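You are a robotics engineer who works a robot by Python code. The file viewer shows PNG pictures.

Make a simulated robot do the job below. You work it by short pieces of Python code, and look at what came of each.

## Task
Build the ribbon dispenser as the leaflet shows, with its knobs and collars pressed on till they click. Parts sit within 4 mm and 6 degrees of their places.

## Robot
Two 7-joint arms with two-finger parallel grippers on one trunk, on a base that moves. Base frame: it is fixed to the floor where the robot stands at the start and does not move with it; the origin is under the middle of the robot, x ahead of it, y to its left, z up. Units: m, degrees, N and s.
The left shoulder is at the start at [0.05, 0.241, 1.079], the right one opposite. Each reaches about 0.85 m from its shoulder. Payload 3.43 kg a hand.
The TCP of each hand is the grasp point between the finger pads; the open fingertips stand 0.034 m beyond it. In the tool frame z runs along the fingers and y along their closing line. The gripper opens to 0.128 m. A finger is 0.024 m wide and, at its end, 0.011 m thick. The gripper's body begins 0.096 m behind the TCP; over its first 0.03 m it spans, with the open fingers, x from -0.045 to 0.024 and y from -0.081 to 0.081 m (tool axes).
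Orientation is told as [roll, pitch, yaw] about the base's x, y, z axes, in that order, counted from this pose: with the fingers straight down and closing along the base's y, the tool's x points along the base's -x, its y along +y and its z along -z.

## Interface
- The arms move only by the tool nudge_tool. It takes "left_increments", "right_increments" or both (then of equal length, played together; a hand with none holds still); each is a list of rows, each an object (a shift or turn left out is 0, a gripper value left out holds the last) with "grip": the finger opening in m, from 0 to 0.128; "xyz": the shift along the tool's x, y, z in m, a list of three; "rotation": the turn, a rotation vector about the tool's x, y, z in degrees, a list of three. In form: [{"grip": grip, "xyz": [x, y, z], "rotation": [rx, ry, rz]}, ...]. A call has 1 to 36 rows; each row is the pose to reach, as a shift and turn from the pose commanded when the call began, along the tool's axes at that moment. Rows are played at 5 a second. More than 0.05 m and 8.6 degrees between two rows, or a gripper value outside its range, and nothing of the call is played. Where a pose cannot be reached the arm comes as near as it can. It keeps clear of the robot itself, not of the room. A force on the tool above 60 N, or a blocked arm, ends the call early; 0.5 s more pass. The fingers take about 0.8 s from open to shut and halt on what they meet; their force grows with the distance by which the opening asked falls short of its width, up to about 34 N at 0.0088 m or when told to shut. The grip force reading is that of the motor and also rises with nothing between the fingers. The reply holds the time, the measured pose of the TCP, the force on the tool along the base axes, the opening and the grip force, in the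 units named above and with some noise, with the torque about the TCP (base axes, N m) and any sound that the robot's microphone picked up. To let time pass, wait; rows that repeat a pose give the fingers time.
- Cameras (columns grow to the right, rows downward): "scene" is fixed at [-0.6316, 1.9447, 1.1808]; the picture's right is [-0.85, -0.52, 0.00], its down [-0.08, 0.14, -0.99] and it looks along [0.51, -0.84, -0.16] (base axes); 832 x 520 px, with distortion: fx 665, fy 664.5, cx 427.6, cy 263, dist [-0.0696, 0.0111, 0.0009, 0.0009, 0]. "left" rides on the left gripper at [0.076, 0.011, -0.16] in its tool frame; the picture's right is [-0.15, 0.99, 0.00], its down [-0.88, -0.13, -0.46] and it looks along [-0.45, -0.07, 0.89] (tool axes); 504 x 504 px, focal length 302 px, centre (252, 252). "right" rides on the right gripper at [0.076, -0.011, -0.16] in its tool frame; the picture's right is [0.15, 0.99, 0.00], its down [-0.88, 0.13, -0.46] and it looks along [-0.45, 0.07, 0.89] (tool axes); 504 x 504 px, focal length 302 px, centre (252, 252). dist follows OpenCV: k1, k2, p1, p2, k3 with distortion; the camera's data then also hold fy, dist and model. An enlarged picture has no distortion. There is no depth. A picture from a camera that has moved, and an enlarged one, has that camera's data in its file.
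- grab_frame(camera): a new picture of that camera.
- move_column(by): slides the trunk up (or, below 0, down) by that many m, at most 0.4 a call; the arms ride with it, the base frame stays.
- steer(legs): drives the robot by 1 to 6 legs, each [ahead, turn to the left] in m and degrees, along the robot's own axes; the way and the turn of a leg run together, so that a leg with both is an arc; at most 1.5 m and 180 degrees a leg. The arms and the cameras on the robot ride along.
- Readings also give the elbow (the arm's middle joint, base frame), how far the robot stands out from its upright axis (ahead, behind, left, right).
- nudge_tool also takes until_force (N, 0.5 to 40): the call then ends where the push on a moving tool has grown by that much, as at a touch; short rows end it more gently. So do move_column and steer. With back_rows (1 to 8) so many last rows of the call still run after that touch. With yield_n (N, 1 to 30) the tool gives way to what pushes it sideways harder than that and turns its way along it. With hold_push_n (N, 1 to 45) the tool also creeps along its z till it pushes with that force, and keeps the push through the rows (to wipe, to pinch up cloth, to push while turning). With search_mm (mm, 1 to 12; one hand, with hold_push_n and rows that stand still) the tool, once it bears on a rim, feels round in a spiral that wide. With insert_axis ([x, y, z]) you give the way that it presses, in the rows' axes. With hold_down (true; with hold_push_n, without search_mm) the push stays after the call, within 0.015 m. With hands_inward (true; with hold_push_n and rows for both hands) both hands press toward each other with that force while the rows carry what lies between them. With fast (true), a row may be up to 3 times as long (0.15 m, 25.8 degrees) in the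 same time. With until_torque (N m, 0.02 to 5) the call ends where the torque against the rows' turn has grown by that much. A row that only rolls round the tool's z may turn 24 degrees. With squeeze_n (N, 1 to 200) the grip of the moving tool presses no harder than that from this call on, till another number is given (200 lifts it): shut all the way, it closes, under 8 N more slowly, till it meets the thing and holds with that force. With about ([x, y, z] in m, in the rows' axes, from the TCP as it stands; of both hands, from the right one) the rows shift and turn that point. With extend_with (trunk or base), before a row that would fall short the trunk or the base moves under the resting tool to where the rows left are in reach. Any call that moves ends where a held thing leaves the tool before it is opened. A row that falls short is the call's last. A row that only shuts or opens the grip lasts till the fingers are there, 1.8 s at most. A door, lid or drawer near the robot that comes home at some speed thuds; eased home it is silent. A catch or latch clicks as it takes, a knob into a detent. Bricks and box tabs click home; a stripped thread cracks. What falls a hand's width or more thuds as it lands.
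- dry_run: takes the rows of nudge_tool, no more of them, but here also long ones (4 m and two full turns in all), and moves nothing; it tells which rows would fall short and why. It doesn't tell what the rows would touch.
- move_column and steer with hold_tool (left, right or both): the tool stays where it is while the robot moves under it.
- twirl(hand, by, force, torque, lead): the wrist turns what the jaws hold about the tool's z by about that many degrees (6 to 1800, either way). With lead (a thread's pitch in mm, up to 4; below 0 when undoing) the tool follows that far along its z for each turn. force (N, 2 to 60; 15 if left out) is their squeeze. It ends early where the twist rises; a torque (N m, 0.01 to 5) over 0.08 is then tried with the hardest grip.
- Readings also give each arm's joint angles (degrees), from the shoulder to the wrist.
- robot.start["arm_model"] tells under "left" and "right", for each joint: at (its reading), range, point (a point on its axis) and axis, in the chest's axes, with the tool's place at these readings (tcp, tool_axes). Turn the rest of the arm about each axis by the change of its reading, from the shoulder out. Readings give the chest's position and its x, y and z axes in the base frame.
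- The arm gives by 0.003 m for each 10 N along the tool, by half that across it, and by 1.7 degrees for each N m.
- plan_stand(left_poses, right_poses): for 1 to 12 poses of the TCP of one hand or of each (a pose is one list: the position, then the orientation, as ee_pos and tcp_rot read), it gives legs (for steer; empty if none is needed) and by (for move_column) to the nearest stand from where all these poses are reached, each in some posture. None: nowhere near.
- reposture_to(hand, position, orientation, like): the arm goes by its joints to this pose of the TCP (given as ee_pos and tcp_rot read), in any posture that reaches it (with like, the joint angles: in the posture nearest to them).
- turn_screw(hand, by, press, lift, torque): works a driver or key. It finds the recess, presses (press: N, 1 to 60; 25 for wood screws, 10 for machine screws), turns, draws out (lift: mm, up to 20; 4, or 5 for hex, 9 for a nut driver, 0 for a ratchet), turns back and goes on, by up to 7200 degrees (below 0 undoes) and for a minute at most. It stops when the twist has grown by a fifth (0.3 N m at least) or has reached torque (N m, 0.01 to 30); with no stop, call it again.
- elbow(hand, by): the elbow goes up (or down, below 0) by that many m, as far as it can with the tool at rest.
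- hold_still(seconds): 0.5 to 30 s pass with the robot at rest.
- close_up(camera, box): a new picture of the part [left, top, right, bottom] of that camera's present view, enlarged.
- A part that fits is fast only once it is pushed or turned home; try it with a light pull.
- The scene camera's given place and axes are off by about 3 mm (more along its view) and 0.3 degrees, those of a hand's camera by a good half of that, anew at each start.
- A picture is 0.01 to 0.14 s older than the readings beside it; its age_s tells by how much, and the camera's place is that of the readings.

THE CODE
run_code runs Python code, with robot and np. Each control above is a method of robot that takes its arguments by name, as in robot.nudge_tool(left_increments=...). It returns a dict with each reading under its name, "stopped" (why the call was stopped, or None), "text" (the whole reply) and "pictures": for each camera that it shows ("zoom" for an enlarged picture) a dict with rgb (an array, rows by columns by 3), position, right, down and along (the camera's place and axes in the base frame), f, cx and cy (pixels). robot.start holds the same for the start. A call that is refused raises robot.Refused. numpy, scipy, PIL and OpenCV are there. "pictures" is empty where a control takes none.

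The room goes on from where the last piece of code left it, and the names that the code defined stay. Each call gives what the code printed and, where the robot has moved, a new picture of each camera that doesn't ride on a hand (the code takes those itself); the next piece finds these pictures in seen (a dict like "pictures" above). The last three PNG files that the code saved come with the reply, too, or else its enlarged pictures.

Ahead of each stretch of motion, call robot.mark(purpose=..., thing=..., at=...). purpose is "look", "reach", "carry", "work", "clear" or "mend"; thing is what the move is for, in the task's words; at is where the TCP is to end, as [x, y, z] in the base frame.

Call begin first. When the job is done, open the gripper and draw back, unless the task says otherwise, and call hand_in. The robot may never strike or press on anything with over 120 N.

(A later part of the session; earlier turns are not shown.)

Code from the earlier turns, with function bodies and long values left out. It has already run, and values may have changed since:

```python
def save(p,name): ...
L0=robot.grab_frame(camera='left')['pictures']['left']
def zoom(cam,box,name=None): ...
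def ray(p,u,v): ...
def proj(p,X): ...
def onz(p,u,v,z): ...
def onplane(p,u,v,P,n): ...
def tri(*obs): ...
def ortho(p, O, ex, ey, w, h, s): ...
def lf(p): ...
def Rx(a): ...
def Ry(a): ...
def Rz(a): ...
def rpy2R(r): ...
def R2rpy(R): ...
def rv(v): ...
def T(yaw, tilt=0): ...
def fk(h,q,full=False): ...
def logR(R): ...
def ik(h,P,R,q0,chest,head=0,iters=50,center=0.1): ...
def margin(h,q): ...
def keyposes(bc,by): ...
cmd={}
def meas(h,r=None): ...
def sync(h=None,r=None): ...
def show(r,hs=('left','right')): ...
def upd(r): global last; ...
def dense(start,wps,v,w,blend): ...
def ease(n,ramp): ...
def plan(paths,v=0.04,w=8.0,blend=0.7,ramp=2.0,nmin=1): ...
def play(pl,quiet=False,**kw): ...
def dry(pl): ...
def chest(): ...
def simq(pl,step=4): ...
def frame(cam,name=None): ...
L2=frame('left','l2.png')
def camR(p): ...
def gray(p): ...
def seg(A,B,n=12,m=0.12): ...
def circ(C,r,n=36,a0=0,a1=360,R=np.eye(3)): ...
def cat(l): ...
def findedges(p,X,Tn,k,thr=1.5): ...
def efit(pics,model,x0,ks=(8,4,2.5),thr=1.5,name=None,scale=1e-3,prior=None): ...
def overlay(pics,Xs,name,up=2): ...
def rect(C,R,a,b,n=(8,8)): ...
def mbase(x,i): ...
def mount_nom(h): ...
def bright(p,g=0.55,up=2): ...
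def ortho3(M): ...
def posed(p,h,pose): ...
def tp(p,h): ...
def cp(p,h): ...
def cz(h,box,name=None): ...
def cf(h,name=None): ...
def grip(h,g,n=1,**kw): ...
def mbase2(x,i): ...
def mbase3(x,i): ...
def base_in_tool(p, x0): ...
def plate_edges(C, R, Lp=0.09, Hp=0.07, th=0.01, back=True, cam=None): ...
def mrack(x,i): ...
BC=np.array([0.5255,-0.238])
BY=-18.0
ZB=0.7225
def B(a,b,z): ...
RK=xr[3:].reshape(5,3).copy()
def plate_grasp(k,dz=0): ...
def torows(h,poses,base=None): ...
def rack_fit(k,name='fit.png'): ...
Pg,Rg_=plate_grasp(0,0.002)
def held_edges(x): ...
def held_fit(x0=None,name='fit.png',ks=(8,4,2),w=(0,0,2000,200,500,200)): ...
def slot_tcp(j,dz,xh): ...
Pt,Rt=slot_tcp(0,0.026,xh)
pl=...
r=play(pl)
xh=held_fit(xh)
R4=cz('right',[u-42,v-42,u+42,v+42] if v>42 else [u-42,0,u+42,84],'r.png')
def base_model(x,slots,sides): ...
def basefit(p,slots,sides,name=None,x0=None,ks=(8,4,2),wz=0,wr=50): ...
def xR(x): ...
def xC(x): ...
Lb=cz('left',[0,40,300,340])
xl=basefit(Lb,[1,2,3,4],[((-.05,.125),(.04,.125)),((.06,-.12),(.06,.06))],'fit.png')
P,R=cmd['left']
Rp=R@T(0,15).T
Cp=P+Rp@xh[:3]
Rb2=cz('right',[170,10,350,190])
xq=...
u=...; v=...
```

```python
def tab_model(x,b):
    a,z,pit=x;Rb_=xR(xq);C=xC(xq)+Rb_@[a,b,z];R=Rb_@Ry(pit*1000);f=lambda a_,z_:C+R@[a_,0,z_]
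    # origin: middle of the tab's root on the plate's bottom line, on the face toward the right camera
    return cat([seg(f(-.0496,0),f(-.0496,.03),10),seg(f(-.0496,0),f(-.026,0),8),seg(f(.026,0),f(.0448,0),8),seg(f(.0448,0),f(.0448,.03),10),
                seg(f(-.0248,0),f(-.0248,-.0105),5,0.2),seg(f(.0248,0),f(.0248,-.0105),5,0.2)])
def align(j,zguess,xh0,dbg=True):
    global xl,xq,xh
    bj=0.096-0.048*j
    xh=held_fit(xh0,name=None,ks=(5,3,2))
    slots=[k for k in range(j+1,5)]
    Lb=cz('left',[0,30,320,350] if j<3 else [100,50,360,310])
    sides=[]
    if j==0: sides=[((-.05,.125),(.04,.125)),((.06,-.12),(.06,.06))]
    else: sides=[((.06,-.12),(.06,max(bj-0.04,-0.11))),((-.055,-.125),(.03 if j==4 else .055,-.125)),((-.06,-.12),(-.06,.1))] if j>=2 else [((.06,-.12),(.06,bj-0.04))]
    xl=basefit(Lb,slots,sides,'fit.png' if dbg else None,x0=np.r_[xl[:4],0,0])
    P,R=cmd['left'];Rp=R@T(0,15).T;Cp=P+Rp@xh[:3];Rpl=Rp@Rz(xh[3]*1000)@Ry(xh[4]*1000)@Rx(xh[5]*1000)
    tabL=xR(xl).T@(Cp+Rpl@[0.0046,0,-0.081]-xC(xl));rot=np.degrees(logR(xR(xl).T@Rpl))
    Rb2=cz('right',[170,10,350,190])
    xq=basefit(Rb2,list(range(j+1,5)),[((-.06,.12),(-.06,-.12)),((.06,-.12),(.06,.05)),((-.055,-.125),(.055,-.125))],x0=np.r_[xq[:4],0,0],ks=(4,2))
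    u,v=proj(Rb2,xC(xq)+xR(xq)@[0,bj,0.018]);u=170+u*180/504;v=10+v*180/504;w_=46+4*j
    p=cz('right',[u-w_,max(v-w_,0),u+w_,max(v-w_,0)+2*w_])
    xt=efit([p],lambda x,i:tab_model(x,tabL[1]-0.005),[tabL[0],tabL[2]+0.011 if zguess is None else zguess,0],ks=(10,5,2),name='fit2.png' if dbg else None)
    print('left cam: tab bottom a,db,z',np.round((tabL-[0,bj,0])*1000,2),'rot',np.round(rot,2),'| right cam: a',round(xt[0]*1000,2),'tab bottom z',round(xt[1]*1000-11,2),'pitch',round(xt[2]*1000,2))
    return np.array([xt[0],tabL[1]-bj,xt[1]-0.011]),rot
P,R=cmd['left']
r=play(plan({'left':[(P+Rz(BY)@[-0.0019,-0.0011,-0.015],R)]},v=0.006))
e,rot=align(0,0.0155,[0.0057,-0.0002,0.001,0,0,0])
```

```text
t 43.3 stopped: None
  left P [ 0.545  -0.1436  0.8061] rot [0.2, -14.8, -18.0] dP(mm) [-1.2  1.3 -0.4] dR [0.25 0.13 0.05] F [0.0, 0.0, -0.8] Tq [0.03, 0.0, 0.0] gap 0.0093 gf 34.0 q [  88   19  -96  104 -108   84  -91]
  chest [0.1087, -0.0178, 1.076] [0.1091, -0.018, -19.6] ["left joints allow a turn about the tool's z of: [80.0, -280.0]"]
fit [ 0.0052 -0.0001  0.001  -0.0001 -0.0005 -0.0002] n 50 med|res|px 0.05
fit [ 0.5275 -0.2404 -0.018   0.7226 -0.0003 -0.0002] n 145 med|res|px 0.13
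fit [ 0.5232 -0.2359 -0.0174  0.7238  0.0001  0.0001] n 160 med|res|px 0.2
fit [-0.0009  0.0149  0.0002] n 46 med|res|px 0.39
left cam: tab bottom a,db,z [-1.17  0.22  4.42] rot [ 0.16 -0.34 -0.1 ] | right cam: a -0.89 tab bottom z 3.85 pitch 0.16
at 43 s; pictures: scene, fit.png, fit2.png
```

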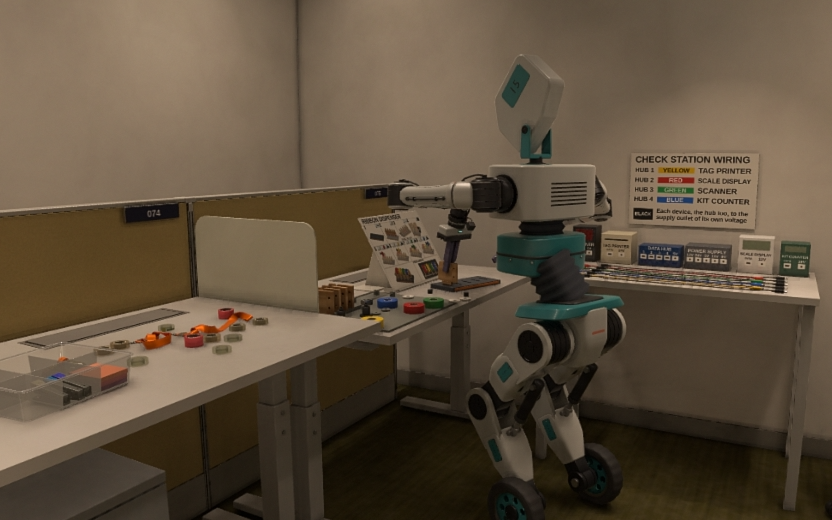

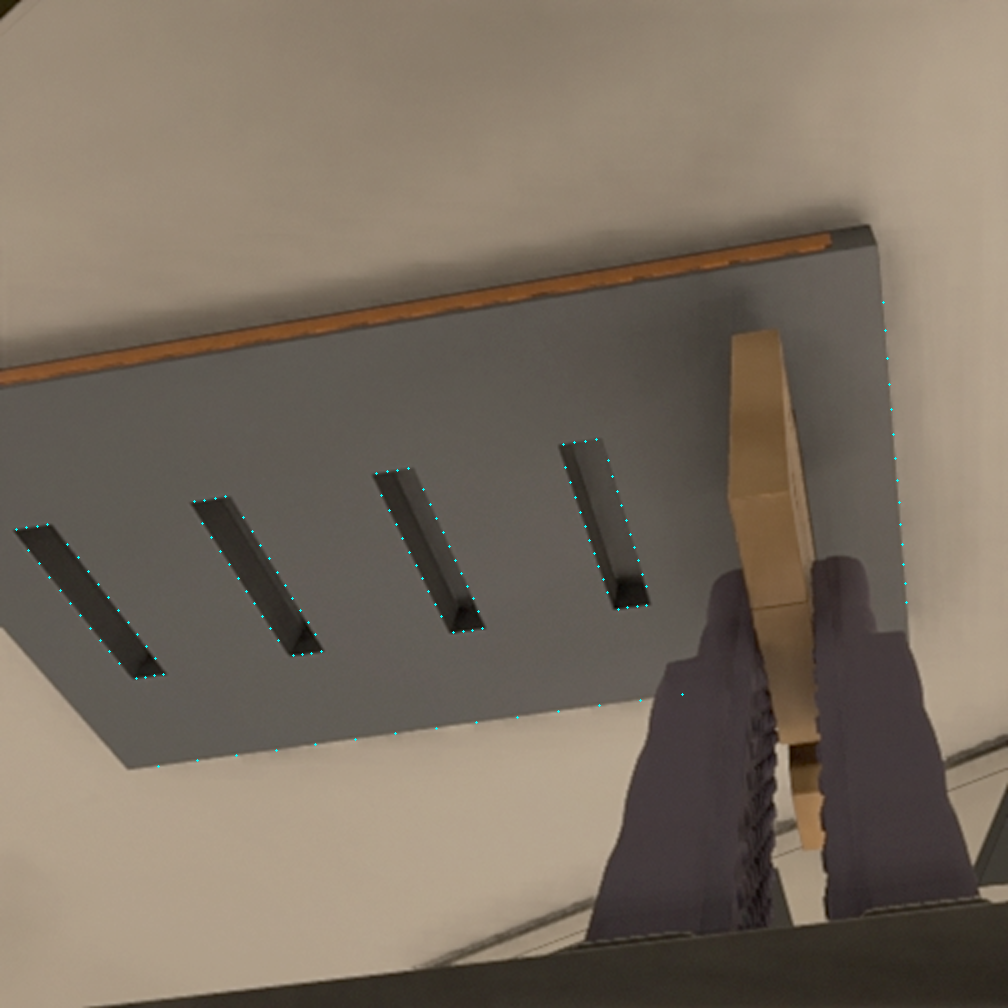

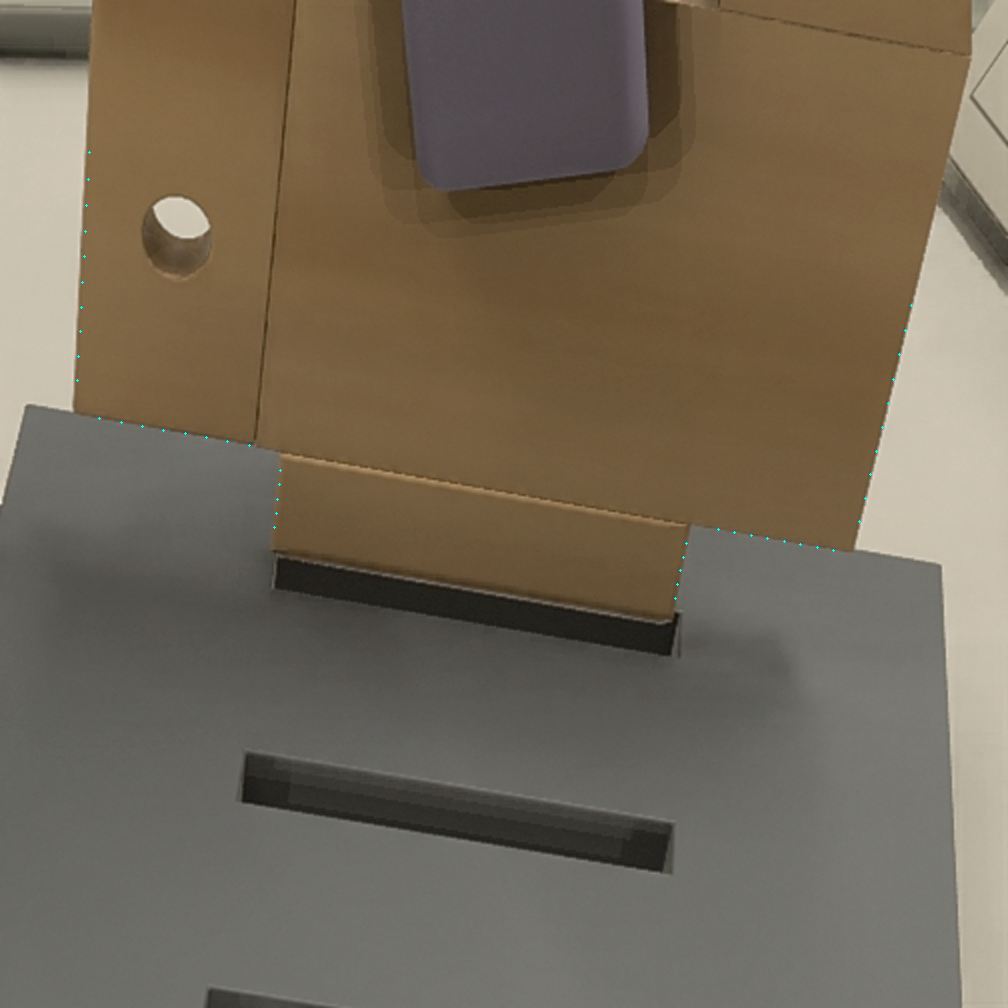

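```python
def insert_plate(e,gain=0.75,f=7):
    P,R=cmd['left'];d=Rz(BY)@[-e[0]*gain,-e[1]*gain,0]
    tot=e[2]+0.011+0.002
    zs=[min(0.0015,e[2]/2)]+list(np.linspace(max(e[2]-0.0012,0.002),tot,max(3,int(np.ceil((tot-e[2])/0.003))+1)))
    poses=[(P+d-[0,0,z],R,None) for z in zs]
    z0_=meas('left')[0][2]
    r=play({'left':poses},until_force=f)
    print('sank',round((z0_-meas('left')[0][2])*1000,1),'of',round((e[2]+0.011)*1000,1))
    return r
r=insert_plate(e)
p=cz('right',[215,15,315,115],'r.png')
```

```text
t 45.0 stopped: None
  left P [ 0.5467 -0.1439  0.7915] rot [0.1, -14.9, -18.0] dP(mm) [-0.1  1.4  1.9] dR [0.12 0.07 0.03] F [-0.7, 1.0, 4.6] Tq [0.06, 0.08, 0.02] gap 0.0093 gf 33.9 q [  87   19  -97  103 -110   83  -91]
  chest [0.1084, -0.0176, 1.0762] [0.1091, -0.018, -19.6] ["left joints allow a turn about the tool's z of: [80.0, -290.0]"]
sank 14.6 of 14.9
at 45 s; pictures: scene, r.png
```

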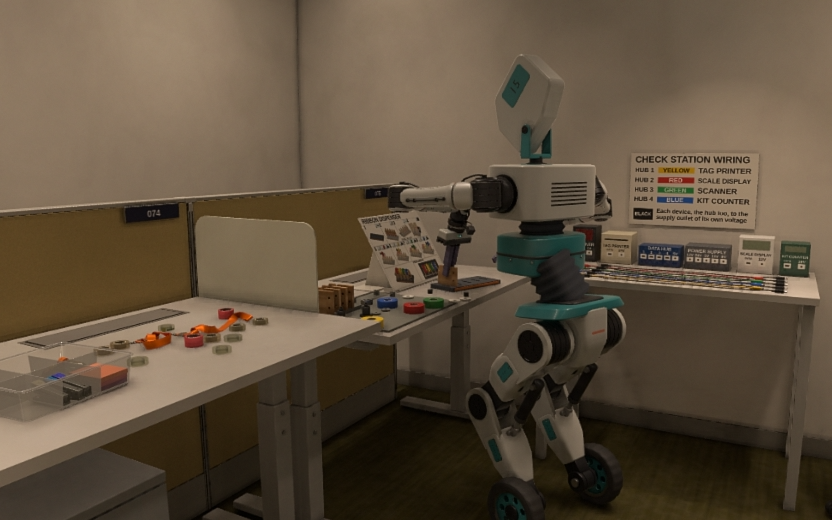

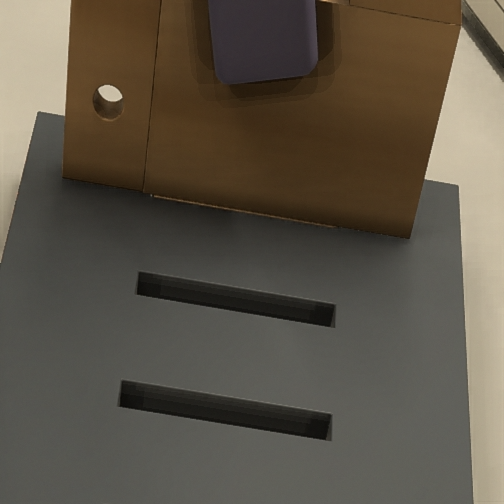

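```python
BC=np.array([0.5272,-0.2402]);ZB=0.7226;ZP=0.7945
RK[:,0]=0.532+(RK[:,0]-0.532)*0.988;RK[:,1]=0.341+(RK[:,1]-0.341)*0.988
def rack_fit(k,name='fit.png'):
    p=cz('left',[170,90,340,260]);x0=np.array([RK[k,0],RK[k,1],ZP,RK[k,2],0,0])
    x=efit([p],lambda x,i:held_edges(x),x0,ks=(9,4,2),name=name,prior=lambda x:(x-x0)*np.array([0,0,2000,1000,1000,1000]))
    return x
def plate_grasp(k,dz=0): 
    return np.array([RK[k,0],RK[k,1],ZP+dz])+Rz(RK[k,2]*1000)@[-0.0055,0,0],T(RK[k,2]*1000,15)
def leave_and_reach(k):
    P,R=cmd['left']
    robot.mark(purpose='clear',thing='plate',at=[float(x) for x in P+[0,0,0.05]])
    grip('left',0.022,quiet=True)
    Pg,Rg_=plate_grasp(k,0.047)
    robot.mark(purpose='reach',thing=f'plate {k+1}',at=[float(x) for x in plate_grasp(k)[0]])
    r=play(plan({'left':[(P+[0,0,0.035],R,None,0.02),(P+[0.002,0.006,0.07],R,None,0.03),(Pg+[-0.005,-0.04,0.018],Rg_),(Pg,Rg_,None,0.025)]}))
    x=rack_fit(k);print('shift from expected',np.round((x[:2]-RK[k,:2])*1000,1))
    return x
x=leave_and_reach(1)
```

```text
t 50.5 stopped: None
  left P [0.6488 0.348  0.8421] rot [0.2, -15.0, 2.3] dP(mm) [-0.6  1.5  0.6] dR [ 0.19  0.01 -0.3 ] F [-0.6, 1.3, 0.2] Tq [-0.01, 0.01, 0.01] gap 0.0223 gf 0.0 q [  92   97  -93  110 -100   77 -144]
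  chest [0.1087, -0.0179, 1.0759] [0.1091, -0.018, -19.6] ["left joints allow a turn about the tool's z of: [20.0, -310.0]"]
fit [ 0.6546  0.347   0.7945  0.0026 -0.0002 -0.0006] n 50 med|res|px 0.12
shift from expected [-0.3  0.2]
at 50 s; pictures: scene, fit.png
```

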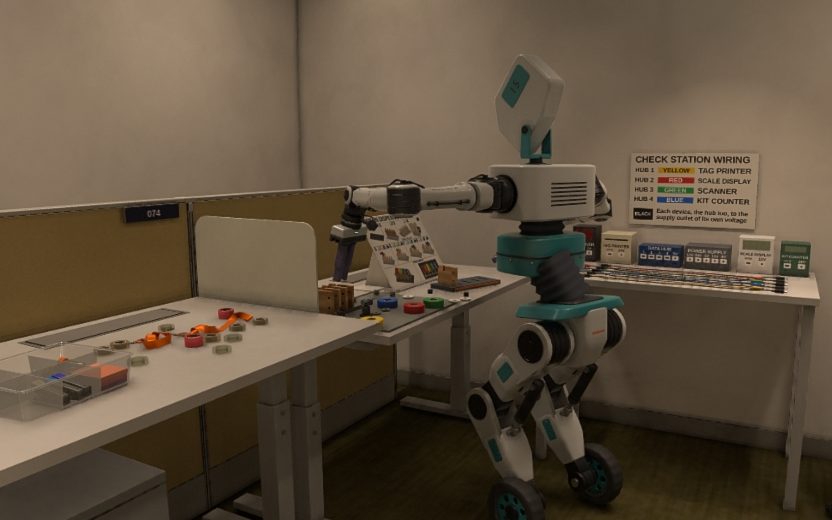

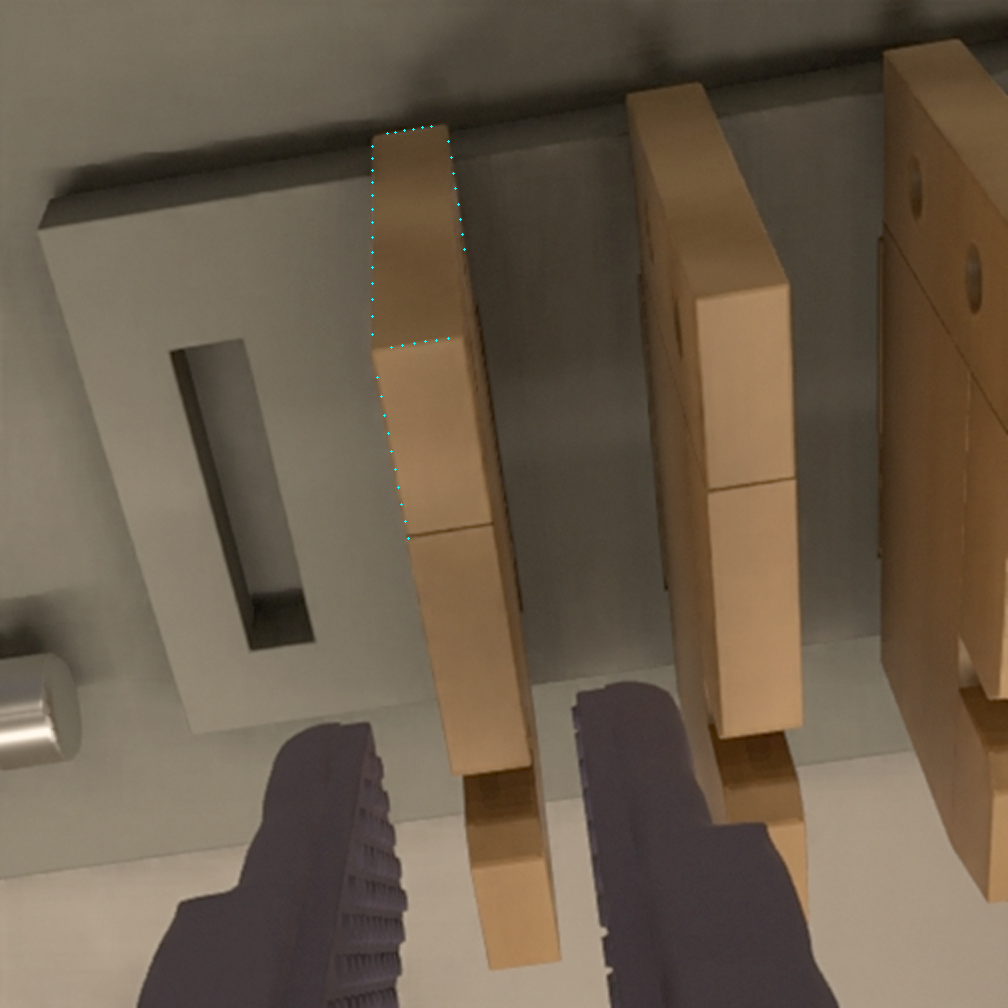

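```python
def fetch_plate(k,x):
    global xh
    RK[k,:2]=x[:2]
    Pg,Rg_=plate_grasp(k,-0.001)
    r=play(plan({'left':[(Pg+[0,0,0.035],Rg_),(Pg,Rg_)]},v=0.014),quiet=True)
    xh=held_fit([0.0055,0,0.001,0,0,0],name=None)
    if r['stopped'] or np.linalg.norm(r['left_force'])>3 or abs(xh[1])>0.002 or abs(xh[0]-0.0055)>0.003:
        show(r,['left']);held_fit(xh);return False
    r=grip('left',0.0)
    xh=held_fit(xh,name=None)
    if not 0.008<r['left_finger_gap']<0.011: return False
    P,R=cmd['left'];Pt=B(-xh[0]-0.0046,0.096-0.048*k,ZB+0.081-xh[2]+0.0055);Rt=T(BY,15)
    robot.mark(purpose='carry',thing=f'plate {k+1}',at=[float(v) for v in Pt-[0,0,0.0165]])
    top=np.r_[Pt[:2],0.897]
    r=play(plan({'left':[(P+[0,0,0.028],R,None,0.012),(P+[-0.004,-0.02,0.075],R,None,0.025),(np.r_[B(-0.01,0.16,0)[:2],0.897],Rt),(top,Rt),(Pt+[0,0,0.04],Rt,None,0.025),(Pt,Rt,None,0.014)]},blend=0.5))
    return not r['stopped']
if fetch_plate(1,x):
    e,rot=align(1,None,xh)
```

```text
fit [ 0.0064  0.0001  0.001   0.     -0.0002 -0.0004] n 50 med|res|px 0.12
t 52.8 stopped: None
  left P [0.6491 0.349  0.7929] rot [0.2, -15.0, 2.3] dP(mm) [ 0.   2.3 -0.6] dR [ 0.19  0.01 -0.3 ] F [0.3, 0.3, -0.5] Tq [-0.01, 0.01, -0.01] gap 0.0096 gf 34.5 q [  87   96  -98  109 -103   68 -142]
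  chest [0.1087, -0.0178, 1.0759] [0.1091, -0.018, -19.6] ["left joints allow a turn about the tool's z of: [30.0, -310.0]"]
fit [ 0.0064 -0.0004  0.001  -0.0003 -0.0002 -0.0003] n 50 med|res|px 0.09
t 58.1 stopped: None
  left P [ 0.5316 -0.1904  0.8072] rot [0.1, -15.0, -18.0] dP(mm) [-0.   0.8 -0.9] dR [ 0.09 -0.03  0.03] F [-0.7, -0.4, -0.8] Tq [0.0, 0.01, -0.02] gap 0.0096 gf 34.1 q [  89   10  -96   97 -107   84  -90]
  chest [0.1088, -0.0179, 1.0744] [0.1091, -0.018, -19.6] ["left joints allow a turn about the tool's z of: [80.0, -280.0]"]
fit [ 0.0064 -0.0001  0.001   0.0001 -0.0002 -0.0002] n 50 med|res|px 0.08
fit [ 0.527  -0.2404 -0.0179  0.7222 -0.0002  0.    ] n 103 med|res|px 0.11
fit [ 0.5232 -0.236  -0.0174  0.7238  0.      0.0001] n 132 med|res|px 0.14
fit [0.0005 0.0178 0.0002] n 46 med|res|px 0.37
left cam: tab bottom a,db,z [ 0.55 -0.15  6.12] rot [-0.03 -0.26  0.03] | right cam: a 0.45 tab bottom z 6.82 pitch 0.18
at 58 s; pictures: scene, fit.png, fit2.png
```

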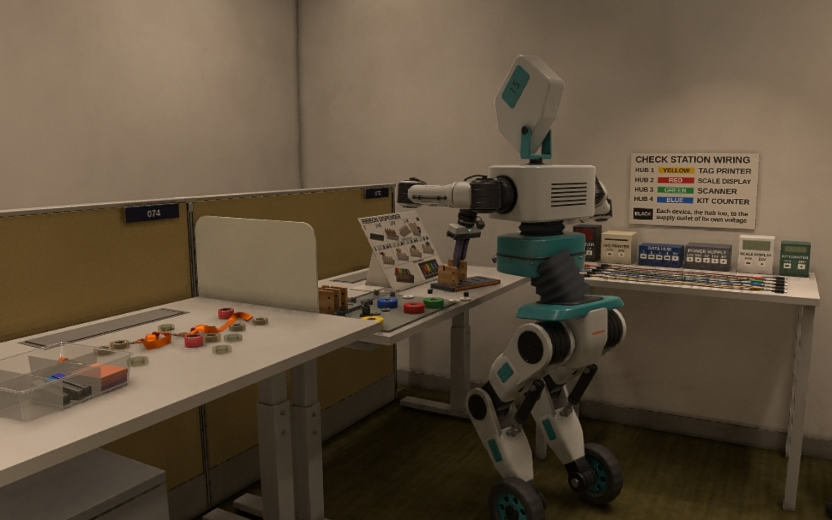

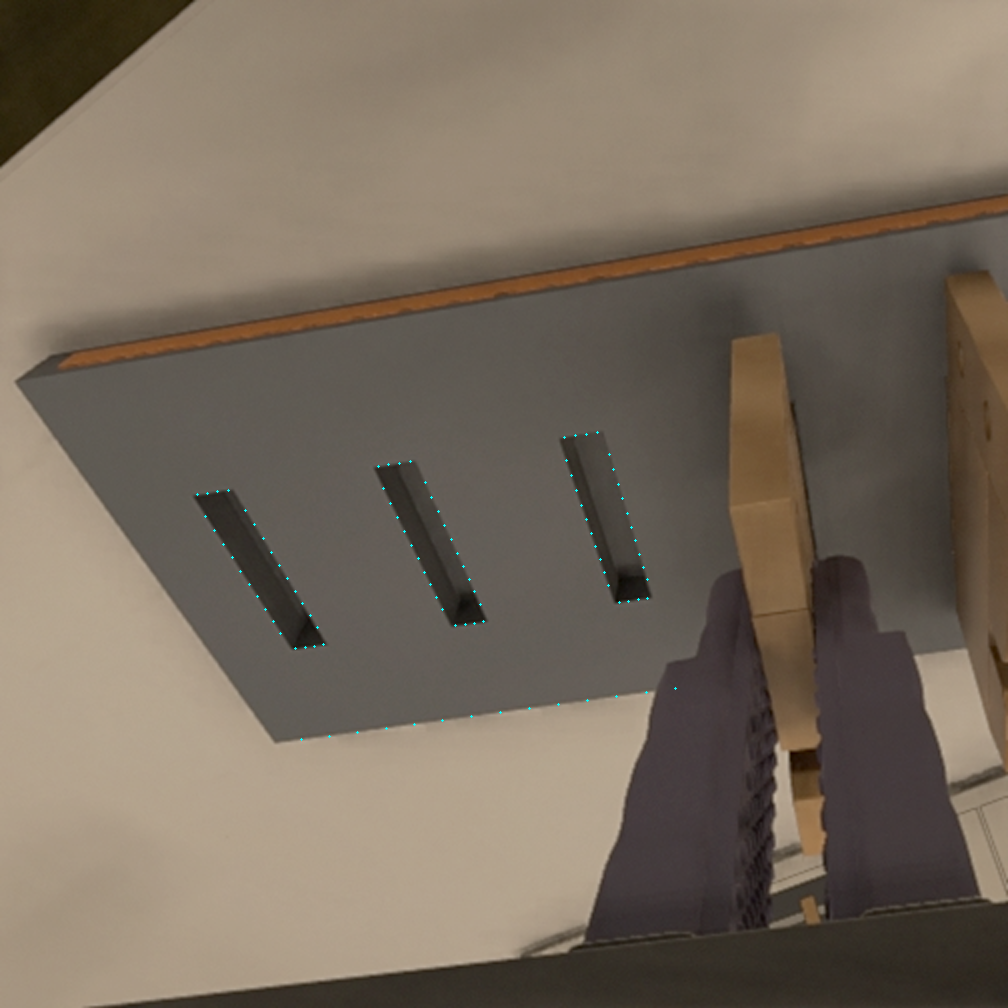

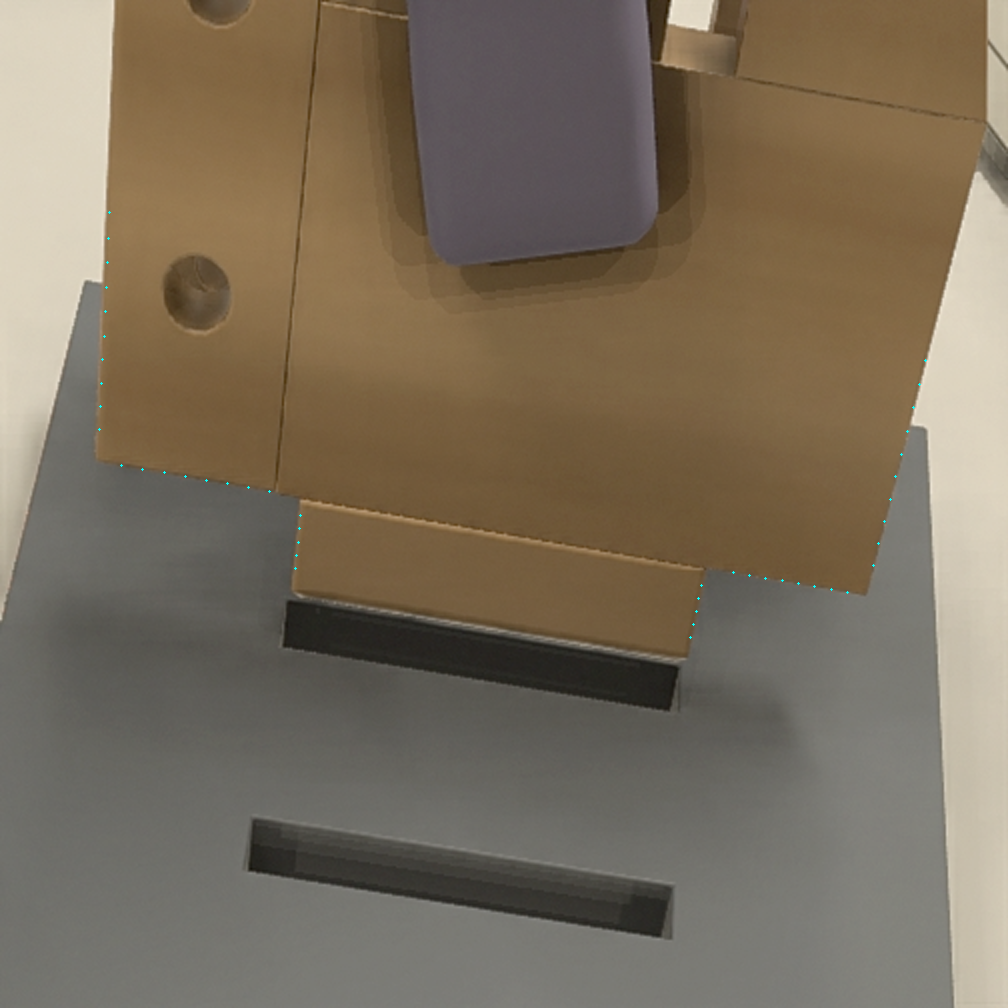

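```python
def seated(j):
    bj=0.096-0.048*j
    pf=cf('right');u,v=proj(pf,xC(xq)+xR(xq)@[0,bj,0.018]);w_=46+4*j
    p=cz('right',[u-w_,max(v-w_,0),u+w_,max(v-w_,0)+2*w_],'seat.png')
    xt=efit([p],lambda x,i:tuple(a[:36] for a in tab_model(x,bj-0.005)),[0,0,0],ks=(8,4,2))
    return abs(xt[1])<0.0012 and abs(xt[0])<0.0012
r=insert_plate(e)
if abs(meas('left')[0][2]-0.7915)<0.003 and seated(1):
    x=leave_and_reach(2)
```

```text
t 59.8 stopped: None
  left P [ 0.531  -0.1898  0.7902] rot [0.1, -15.1, -18.2] dP(mm) [-0.3  1.1  1.9] dR [ 0.06 -0.13 -0.17] F [-0.1, 2.0, 5.5] Tq [0.07, 0.01, -0.02] gap 0.0096 gf 33.9 q [  88   10  -98   97 -108   82  -89]
  chest [0.1085, -0.0177, 1.0746] [0.1091, -0.018, -19.6] ["left joints allow a turn about the tool's z of: [80.0, -290.0]"]
sank 17.0 of 17.8
fit [-0.0003  0.0001  0.0006] n 36 med|res|px 0.32
t 65.7 stopped: None
  left P [0.6481 0.3812 0.8423] rot [0.1, -14.8, 2.5] dP(mm) [0.2 0.7 0.8] dR [ 0.09  0.2  -0.29] F [-0.5, 0.1, -0.4] Tq [-0.04, -0.03, 0.03] gap 0.0218 gf 0.0 q [  92  100  -92  106  -98   77 -150]
  chest [0.1079, -0.0189, 1.0715] [0.1091, -0.018, -19.6] ["left joints allow a turn about the tool's z of: [20.0, -320.0]"]
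fit [ 0.6538  0.3817  0.7945  0.0028 -0.0004 -0.0005] n 50 med|res|px 0.19
shift from expected [0.5 1. ]
at 66 s; pictures: scene, seat.png, fit.png
```

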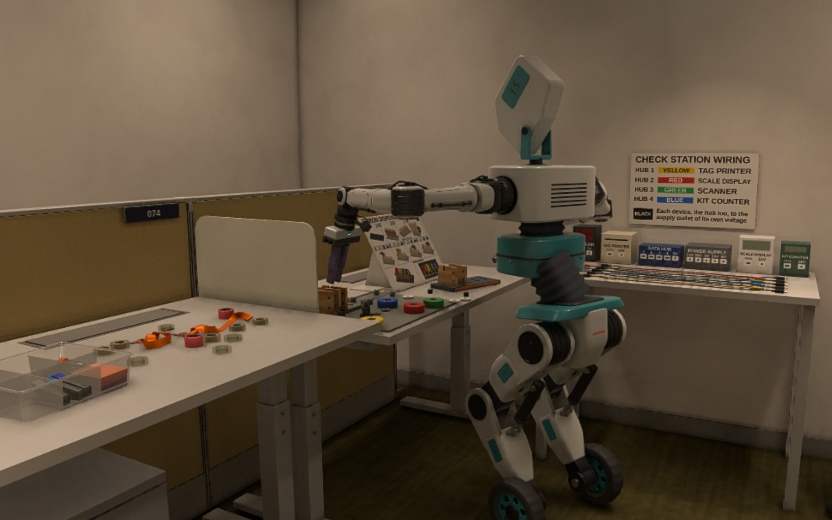

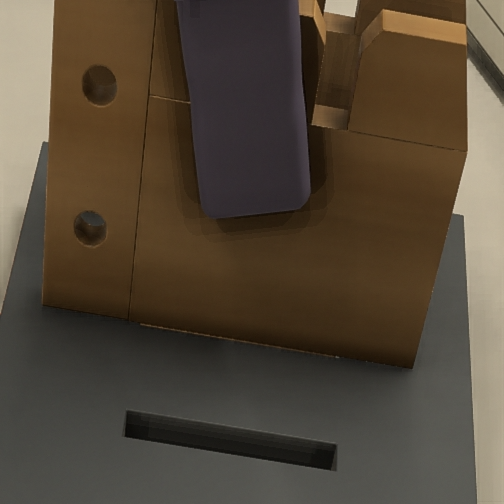

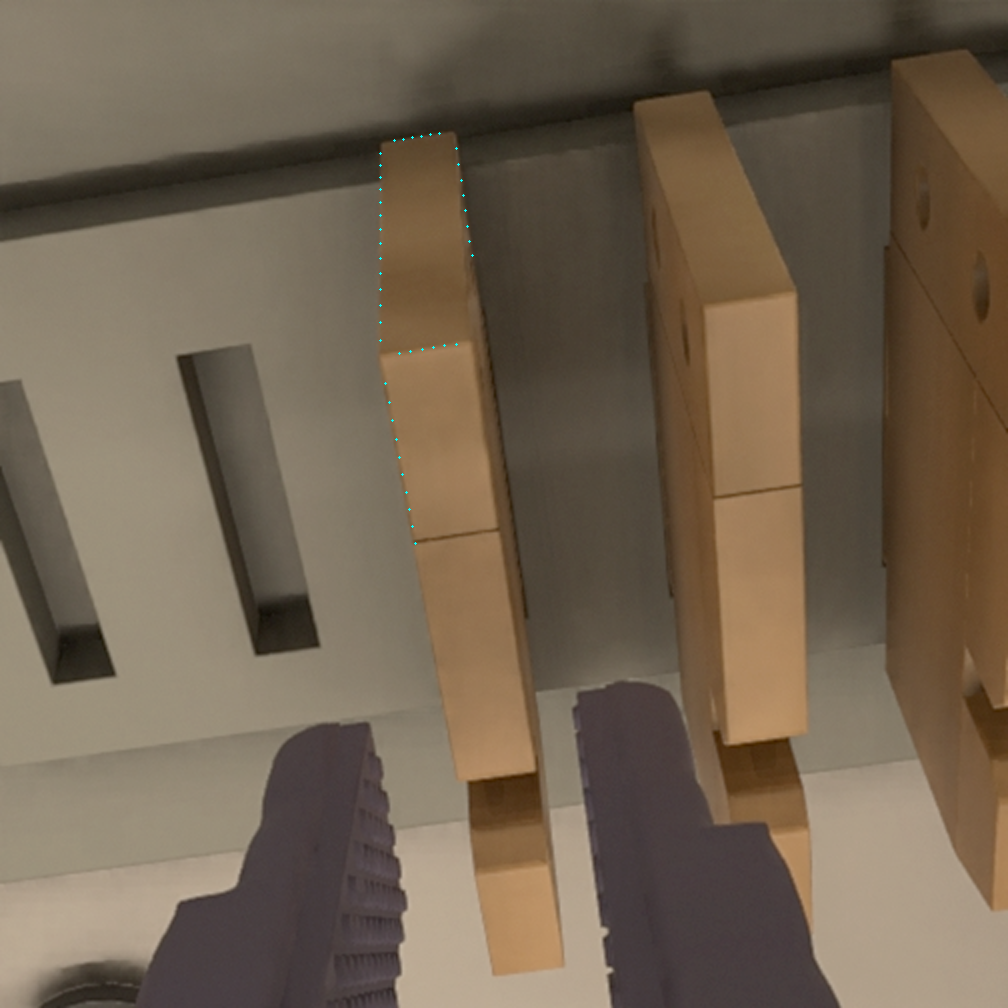

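```python
L5=cf('left','l.png')
s5=zoom('scene',[300,190,400,290],'s.png')
```

```text
at 66 s; pictures: l.png, s.png
```

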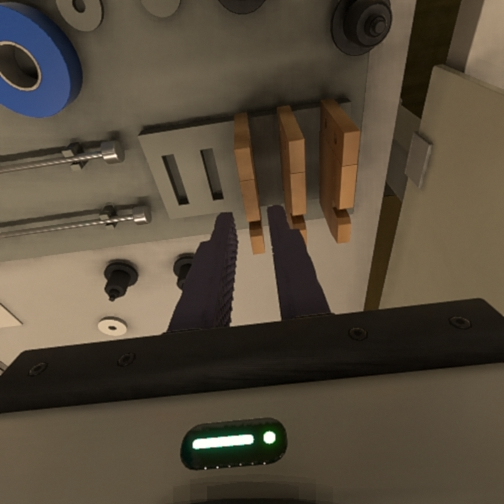

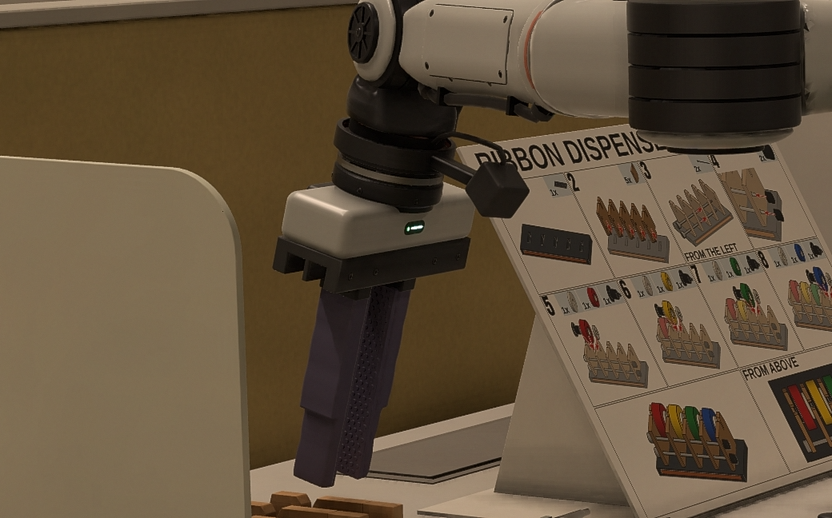

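```python
t5=tp(L5,'left')
for u,v in [(22,354),(487,298)]: print('rail',onz(t5,u,v,-0.096)*1000, onplane(t5,u,v,[0.024,0,0],[1,0,0])*1000)
L2c=posed(L2,'left',(np.array([0.645,0.33,0.90]),T(0,15)))
print('divider low corner',tri((L5,433,68),(L2c,460,39),(L0,380+264/3,20+577/3)))
print('bracket',tri((L5,417,130),(L2c,442,96)),tri((L5,434,143),(L2c,459,107)))
print('far collar',tri((L5,112,326),(L2c,162,297)),onz(L5,112,326,0.709))
print('spindles',onz(L5,113,297,0.748),onz(L5,378,24,0.752))
print('scene rail ends',[onplane(s5,u,v,cmd['left'][0]+cmd['left'][1]@[0.024,0,0],cmd['left'][1][:,0]) for u,v in [(341,262),(470,238)]], cmd['left'][0])
```

```text
rail [ 21.4674 -63.9671 -96.    ] [ 24.     -60.5244 -98.9293]
rail [ 22.2952  64.5871 -96.    ] [ 24.      62.9188 -98.0018]
divider low corner (array([0.5923, 0.5219, 0.7292]), [0.6, 1.0, 1.1])
bracket (array([0.6457, 0.5344, 0.7062]), [0.7, 0.7]) (array([0.6549, 0.5476, 0.7172]), [0.1, 0.1])
far collar (array([0.9021, 0.1474, 0.7017]), [0.2, 0.2]) [0.8926 0.1538 0.709 ]
spindles [0.7856 0.2112 0.748 ] [0.5589 0.4684 0.752 ]
scene rail ends [array([0.5933, 0.4491, 0.9396]), array([0.5995, 0.3212, 0.9398])] [0.6479 0.3805 0.8415]
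at 66 s; pictures: none, as the robot has not moved
```

```python
if fetch_plate(2,x):
    e,rot=align(2,None,xh)
```

```text
fit [ 0.0046 -0.0007  0.001  -0.0003 -0.0004 -0.0003] n 49 med|res|px 0.09
t 68.1 stopped: None
  left P [0.6497 0.3814 0.7944] rot [0.0, -14.8, 2.5] dP(mm) [ 1.4 -0.   0.9] dR [-0.01  0.2  -0.32] F [0.5, -1.3, 0.6] Tq [-0.06, 0.04, -0.02] gap 0.0092 gf 34.3 q [  88   99  -97  105 -100   68 -149]
  chest [0.1079, -0.0189, 1.0715] [0.1091, -0.018, -19.6] ["left joints allow a turn about the tool's z of: [20.0, -320.0]"]
fit [ 0.0046 -0.0003  0.001  -0.0005 -0.0004 -0.0001] n 49 med|res|px 0.12
t 73.9 stopped: None
  left P [ 0.5167 -0.235   0.8071] rot [0.2, -14.9, -17.9] dP(mm) [-1.7  2.3 -1. ] dR [0.21 0.04 0.15] F [-0.4, 0.0, -0.6] Tq [0.0, 0.04, 0.02] gap 0.0092 gf 34.0 q [  90    1  -97   88 -105   83  -90]
  chest [0.1095, -0.0192, 1.0745] [0.1091, -0.018, -19.6] ["left joints allow a turn about the tool's z of: [80.0, -280.0]"]
fit [ 0.0044 -0.0001  0.001  -0.0002 -0.0007 -0.0001] n 50 med|res|px 0.06
fit [ 0.5268 -0.2402 -0.0179  0.7235  0.0001 -0.0004] n 100 med|res|px 0.16
fit [ 0.5232 -0.236  -0.0174  0.7238  0.      0.0001] n 103 med|res|px 0.12
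fit [ 0.0003  0.0167 -0.0001] n 46 med|res|px 0.64
left cam: tab bottom a,db,z [ 1.08 -0.23  4.65] rot [-0.19 -0.35 -0.3 ] | right cam: a 0.26 tab bottom z 5.66 pitch -0.1
at 74 s; pictures: scene, fit.png, fit2.png
```

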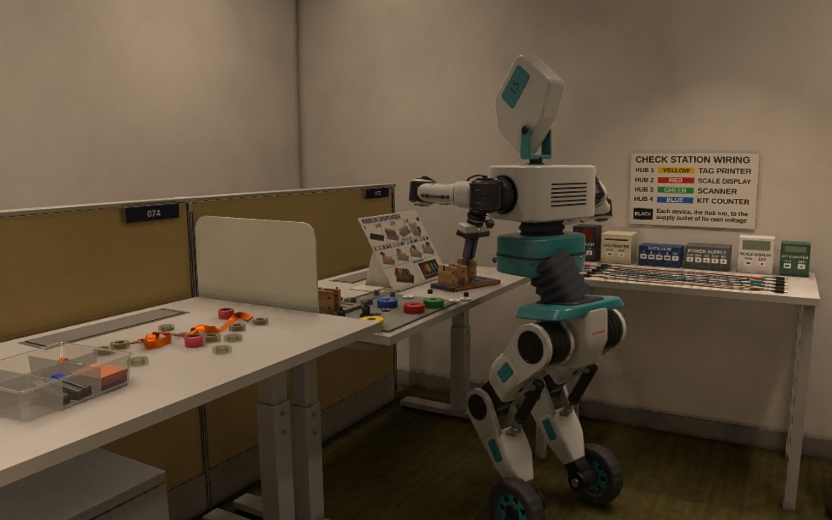

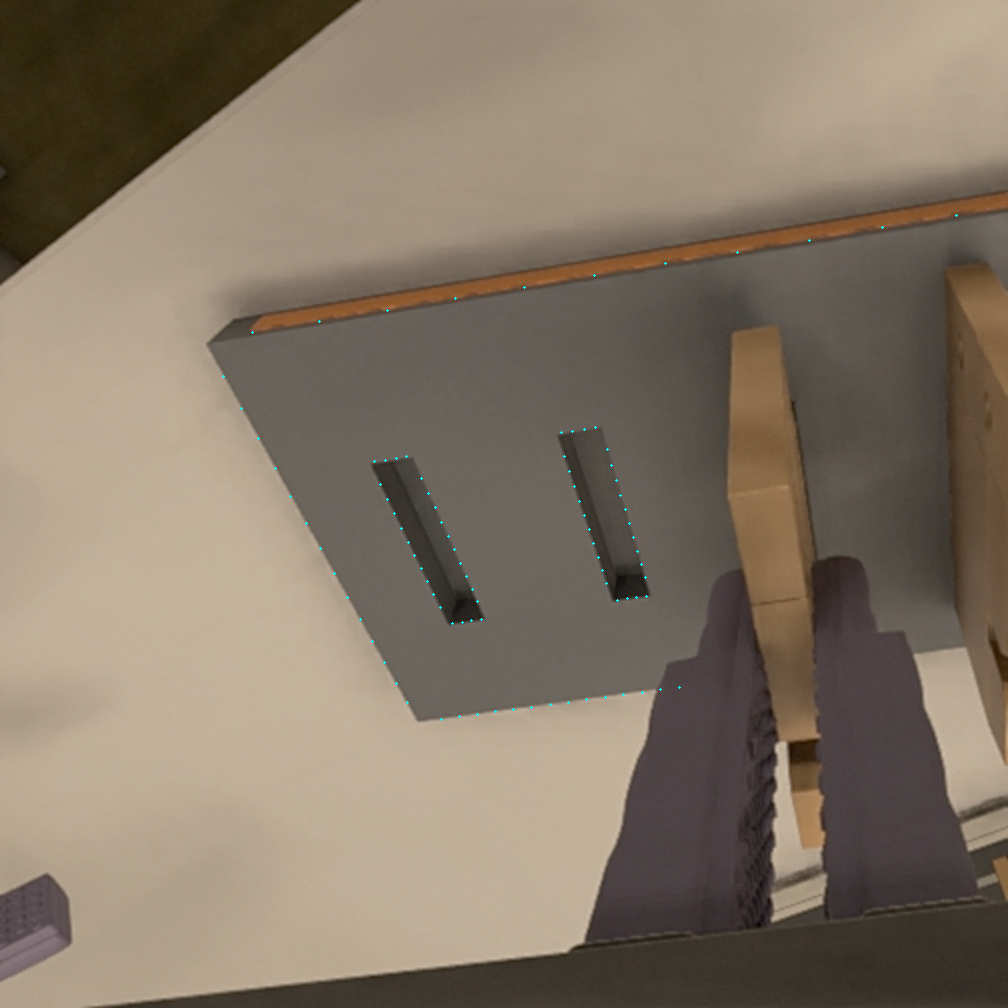

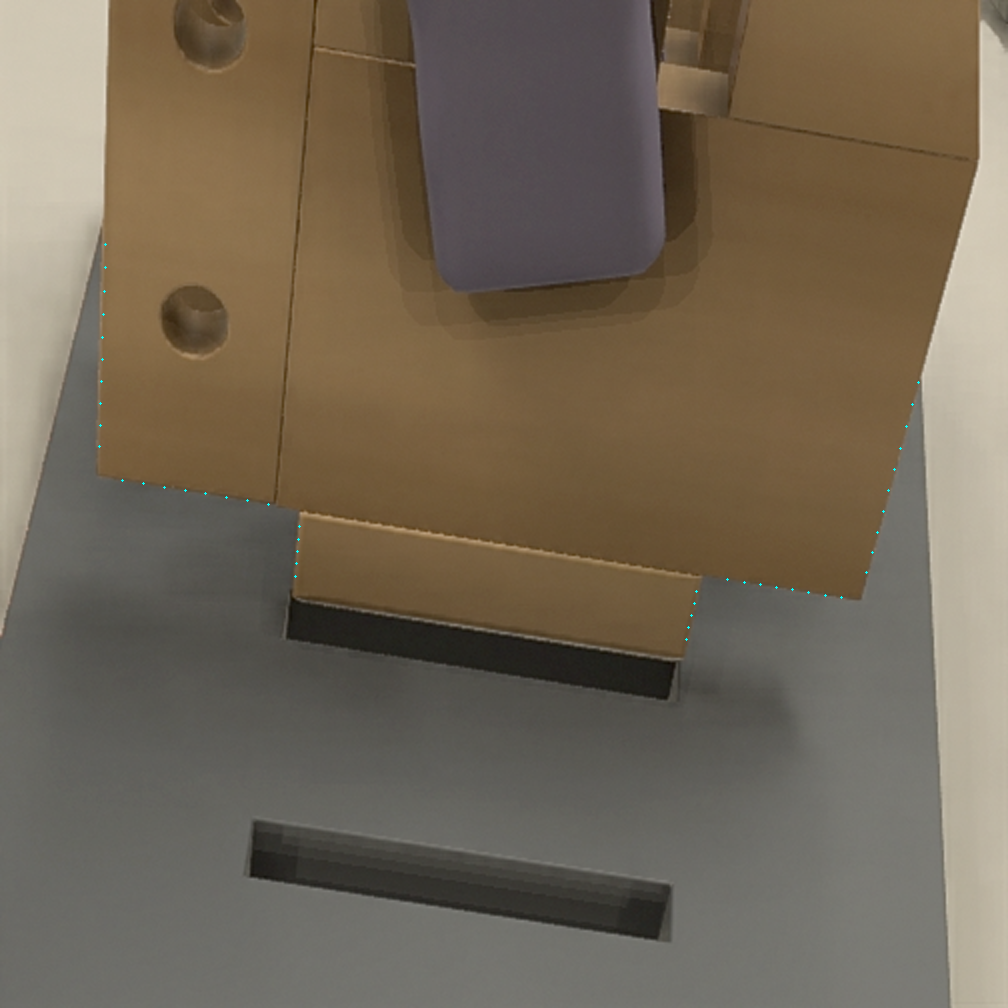

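```python
r=insert_plate(e)
if abs(meas('left')[0][2]-0.7915)<0.003 and seated(2):
    x=leave_and_reach(3)
```

```text
t 75.5 stopped: None
  left P [ 0.5186 -0.2372  0.7911] rot [0.4, -14.8, -18.0] dP(mm) [ 0.3 -0.1  1.6] dR [0.43 0.07 0.1 ] F [-0.8, 0.4, 5.6] Tq [0.08, 0.2, 0.0] gap 0.0092 gf 34.1 q [  89    1  -98   87 -106   82  -90]
  chest [0.1092, -0.019, 1.0746] [0.1091, -0.018, -19.6] ["left joints allow a turn about the tool's z of: [80.0, -290.0]"]
sank 16.0 of 16.7
fit [0.0006 0.0002 0.0001] n 36 med|res|px 0.38
t 81.8 stopped: None
  left P [0.6457 0.4163 0.8415] rot [0.3, -15.1, 2.8] dP(mm) [-0.6  1.9  0. ] dR [ 0.29 -0.09  0.07] F [0.2, -0.1, -0.1] Tq [-0.01, 0.01, 0.01] gap 0.0222 gf 0.0 q [  94  103  -94  103  -97   76 -156]
  chest [0.1095, -0.0192, 1.0743] [0.1091, -0.018, -19.6] ["left joints allow a turn about the tool's z of: [10.0, -330.0]"]
fit [ 0.6525  0.4144  0.7945  0.0018 -0.0001 -0.0004] n 50 med|res|px 0.13
shift from expected [ 0.7 -0.3]
at 82 s; pictures: scene, seat.png, fit.png
```

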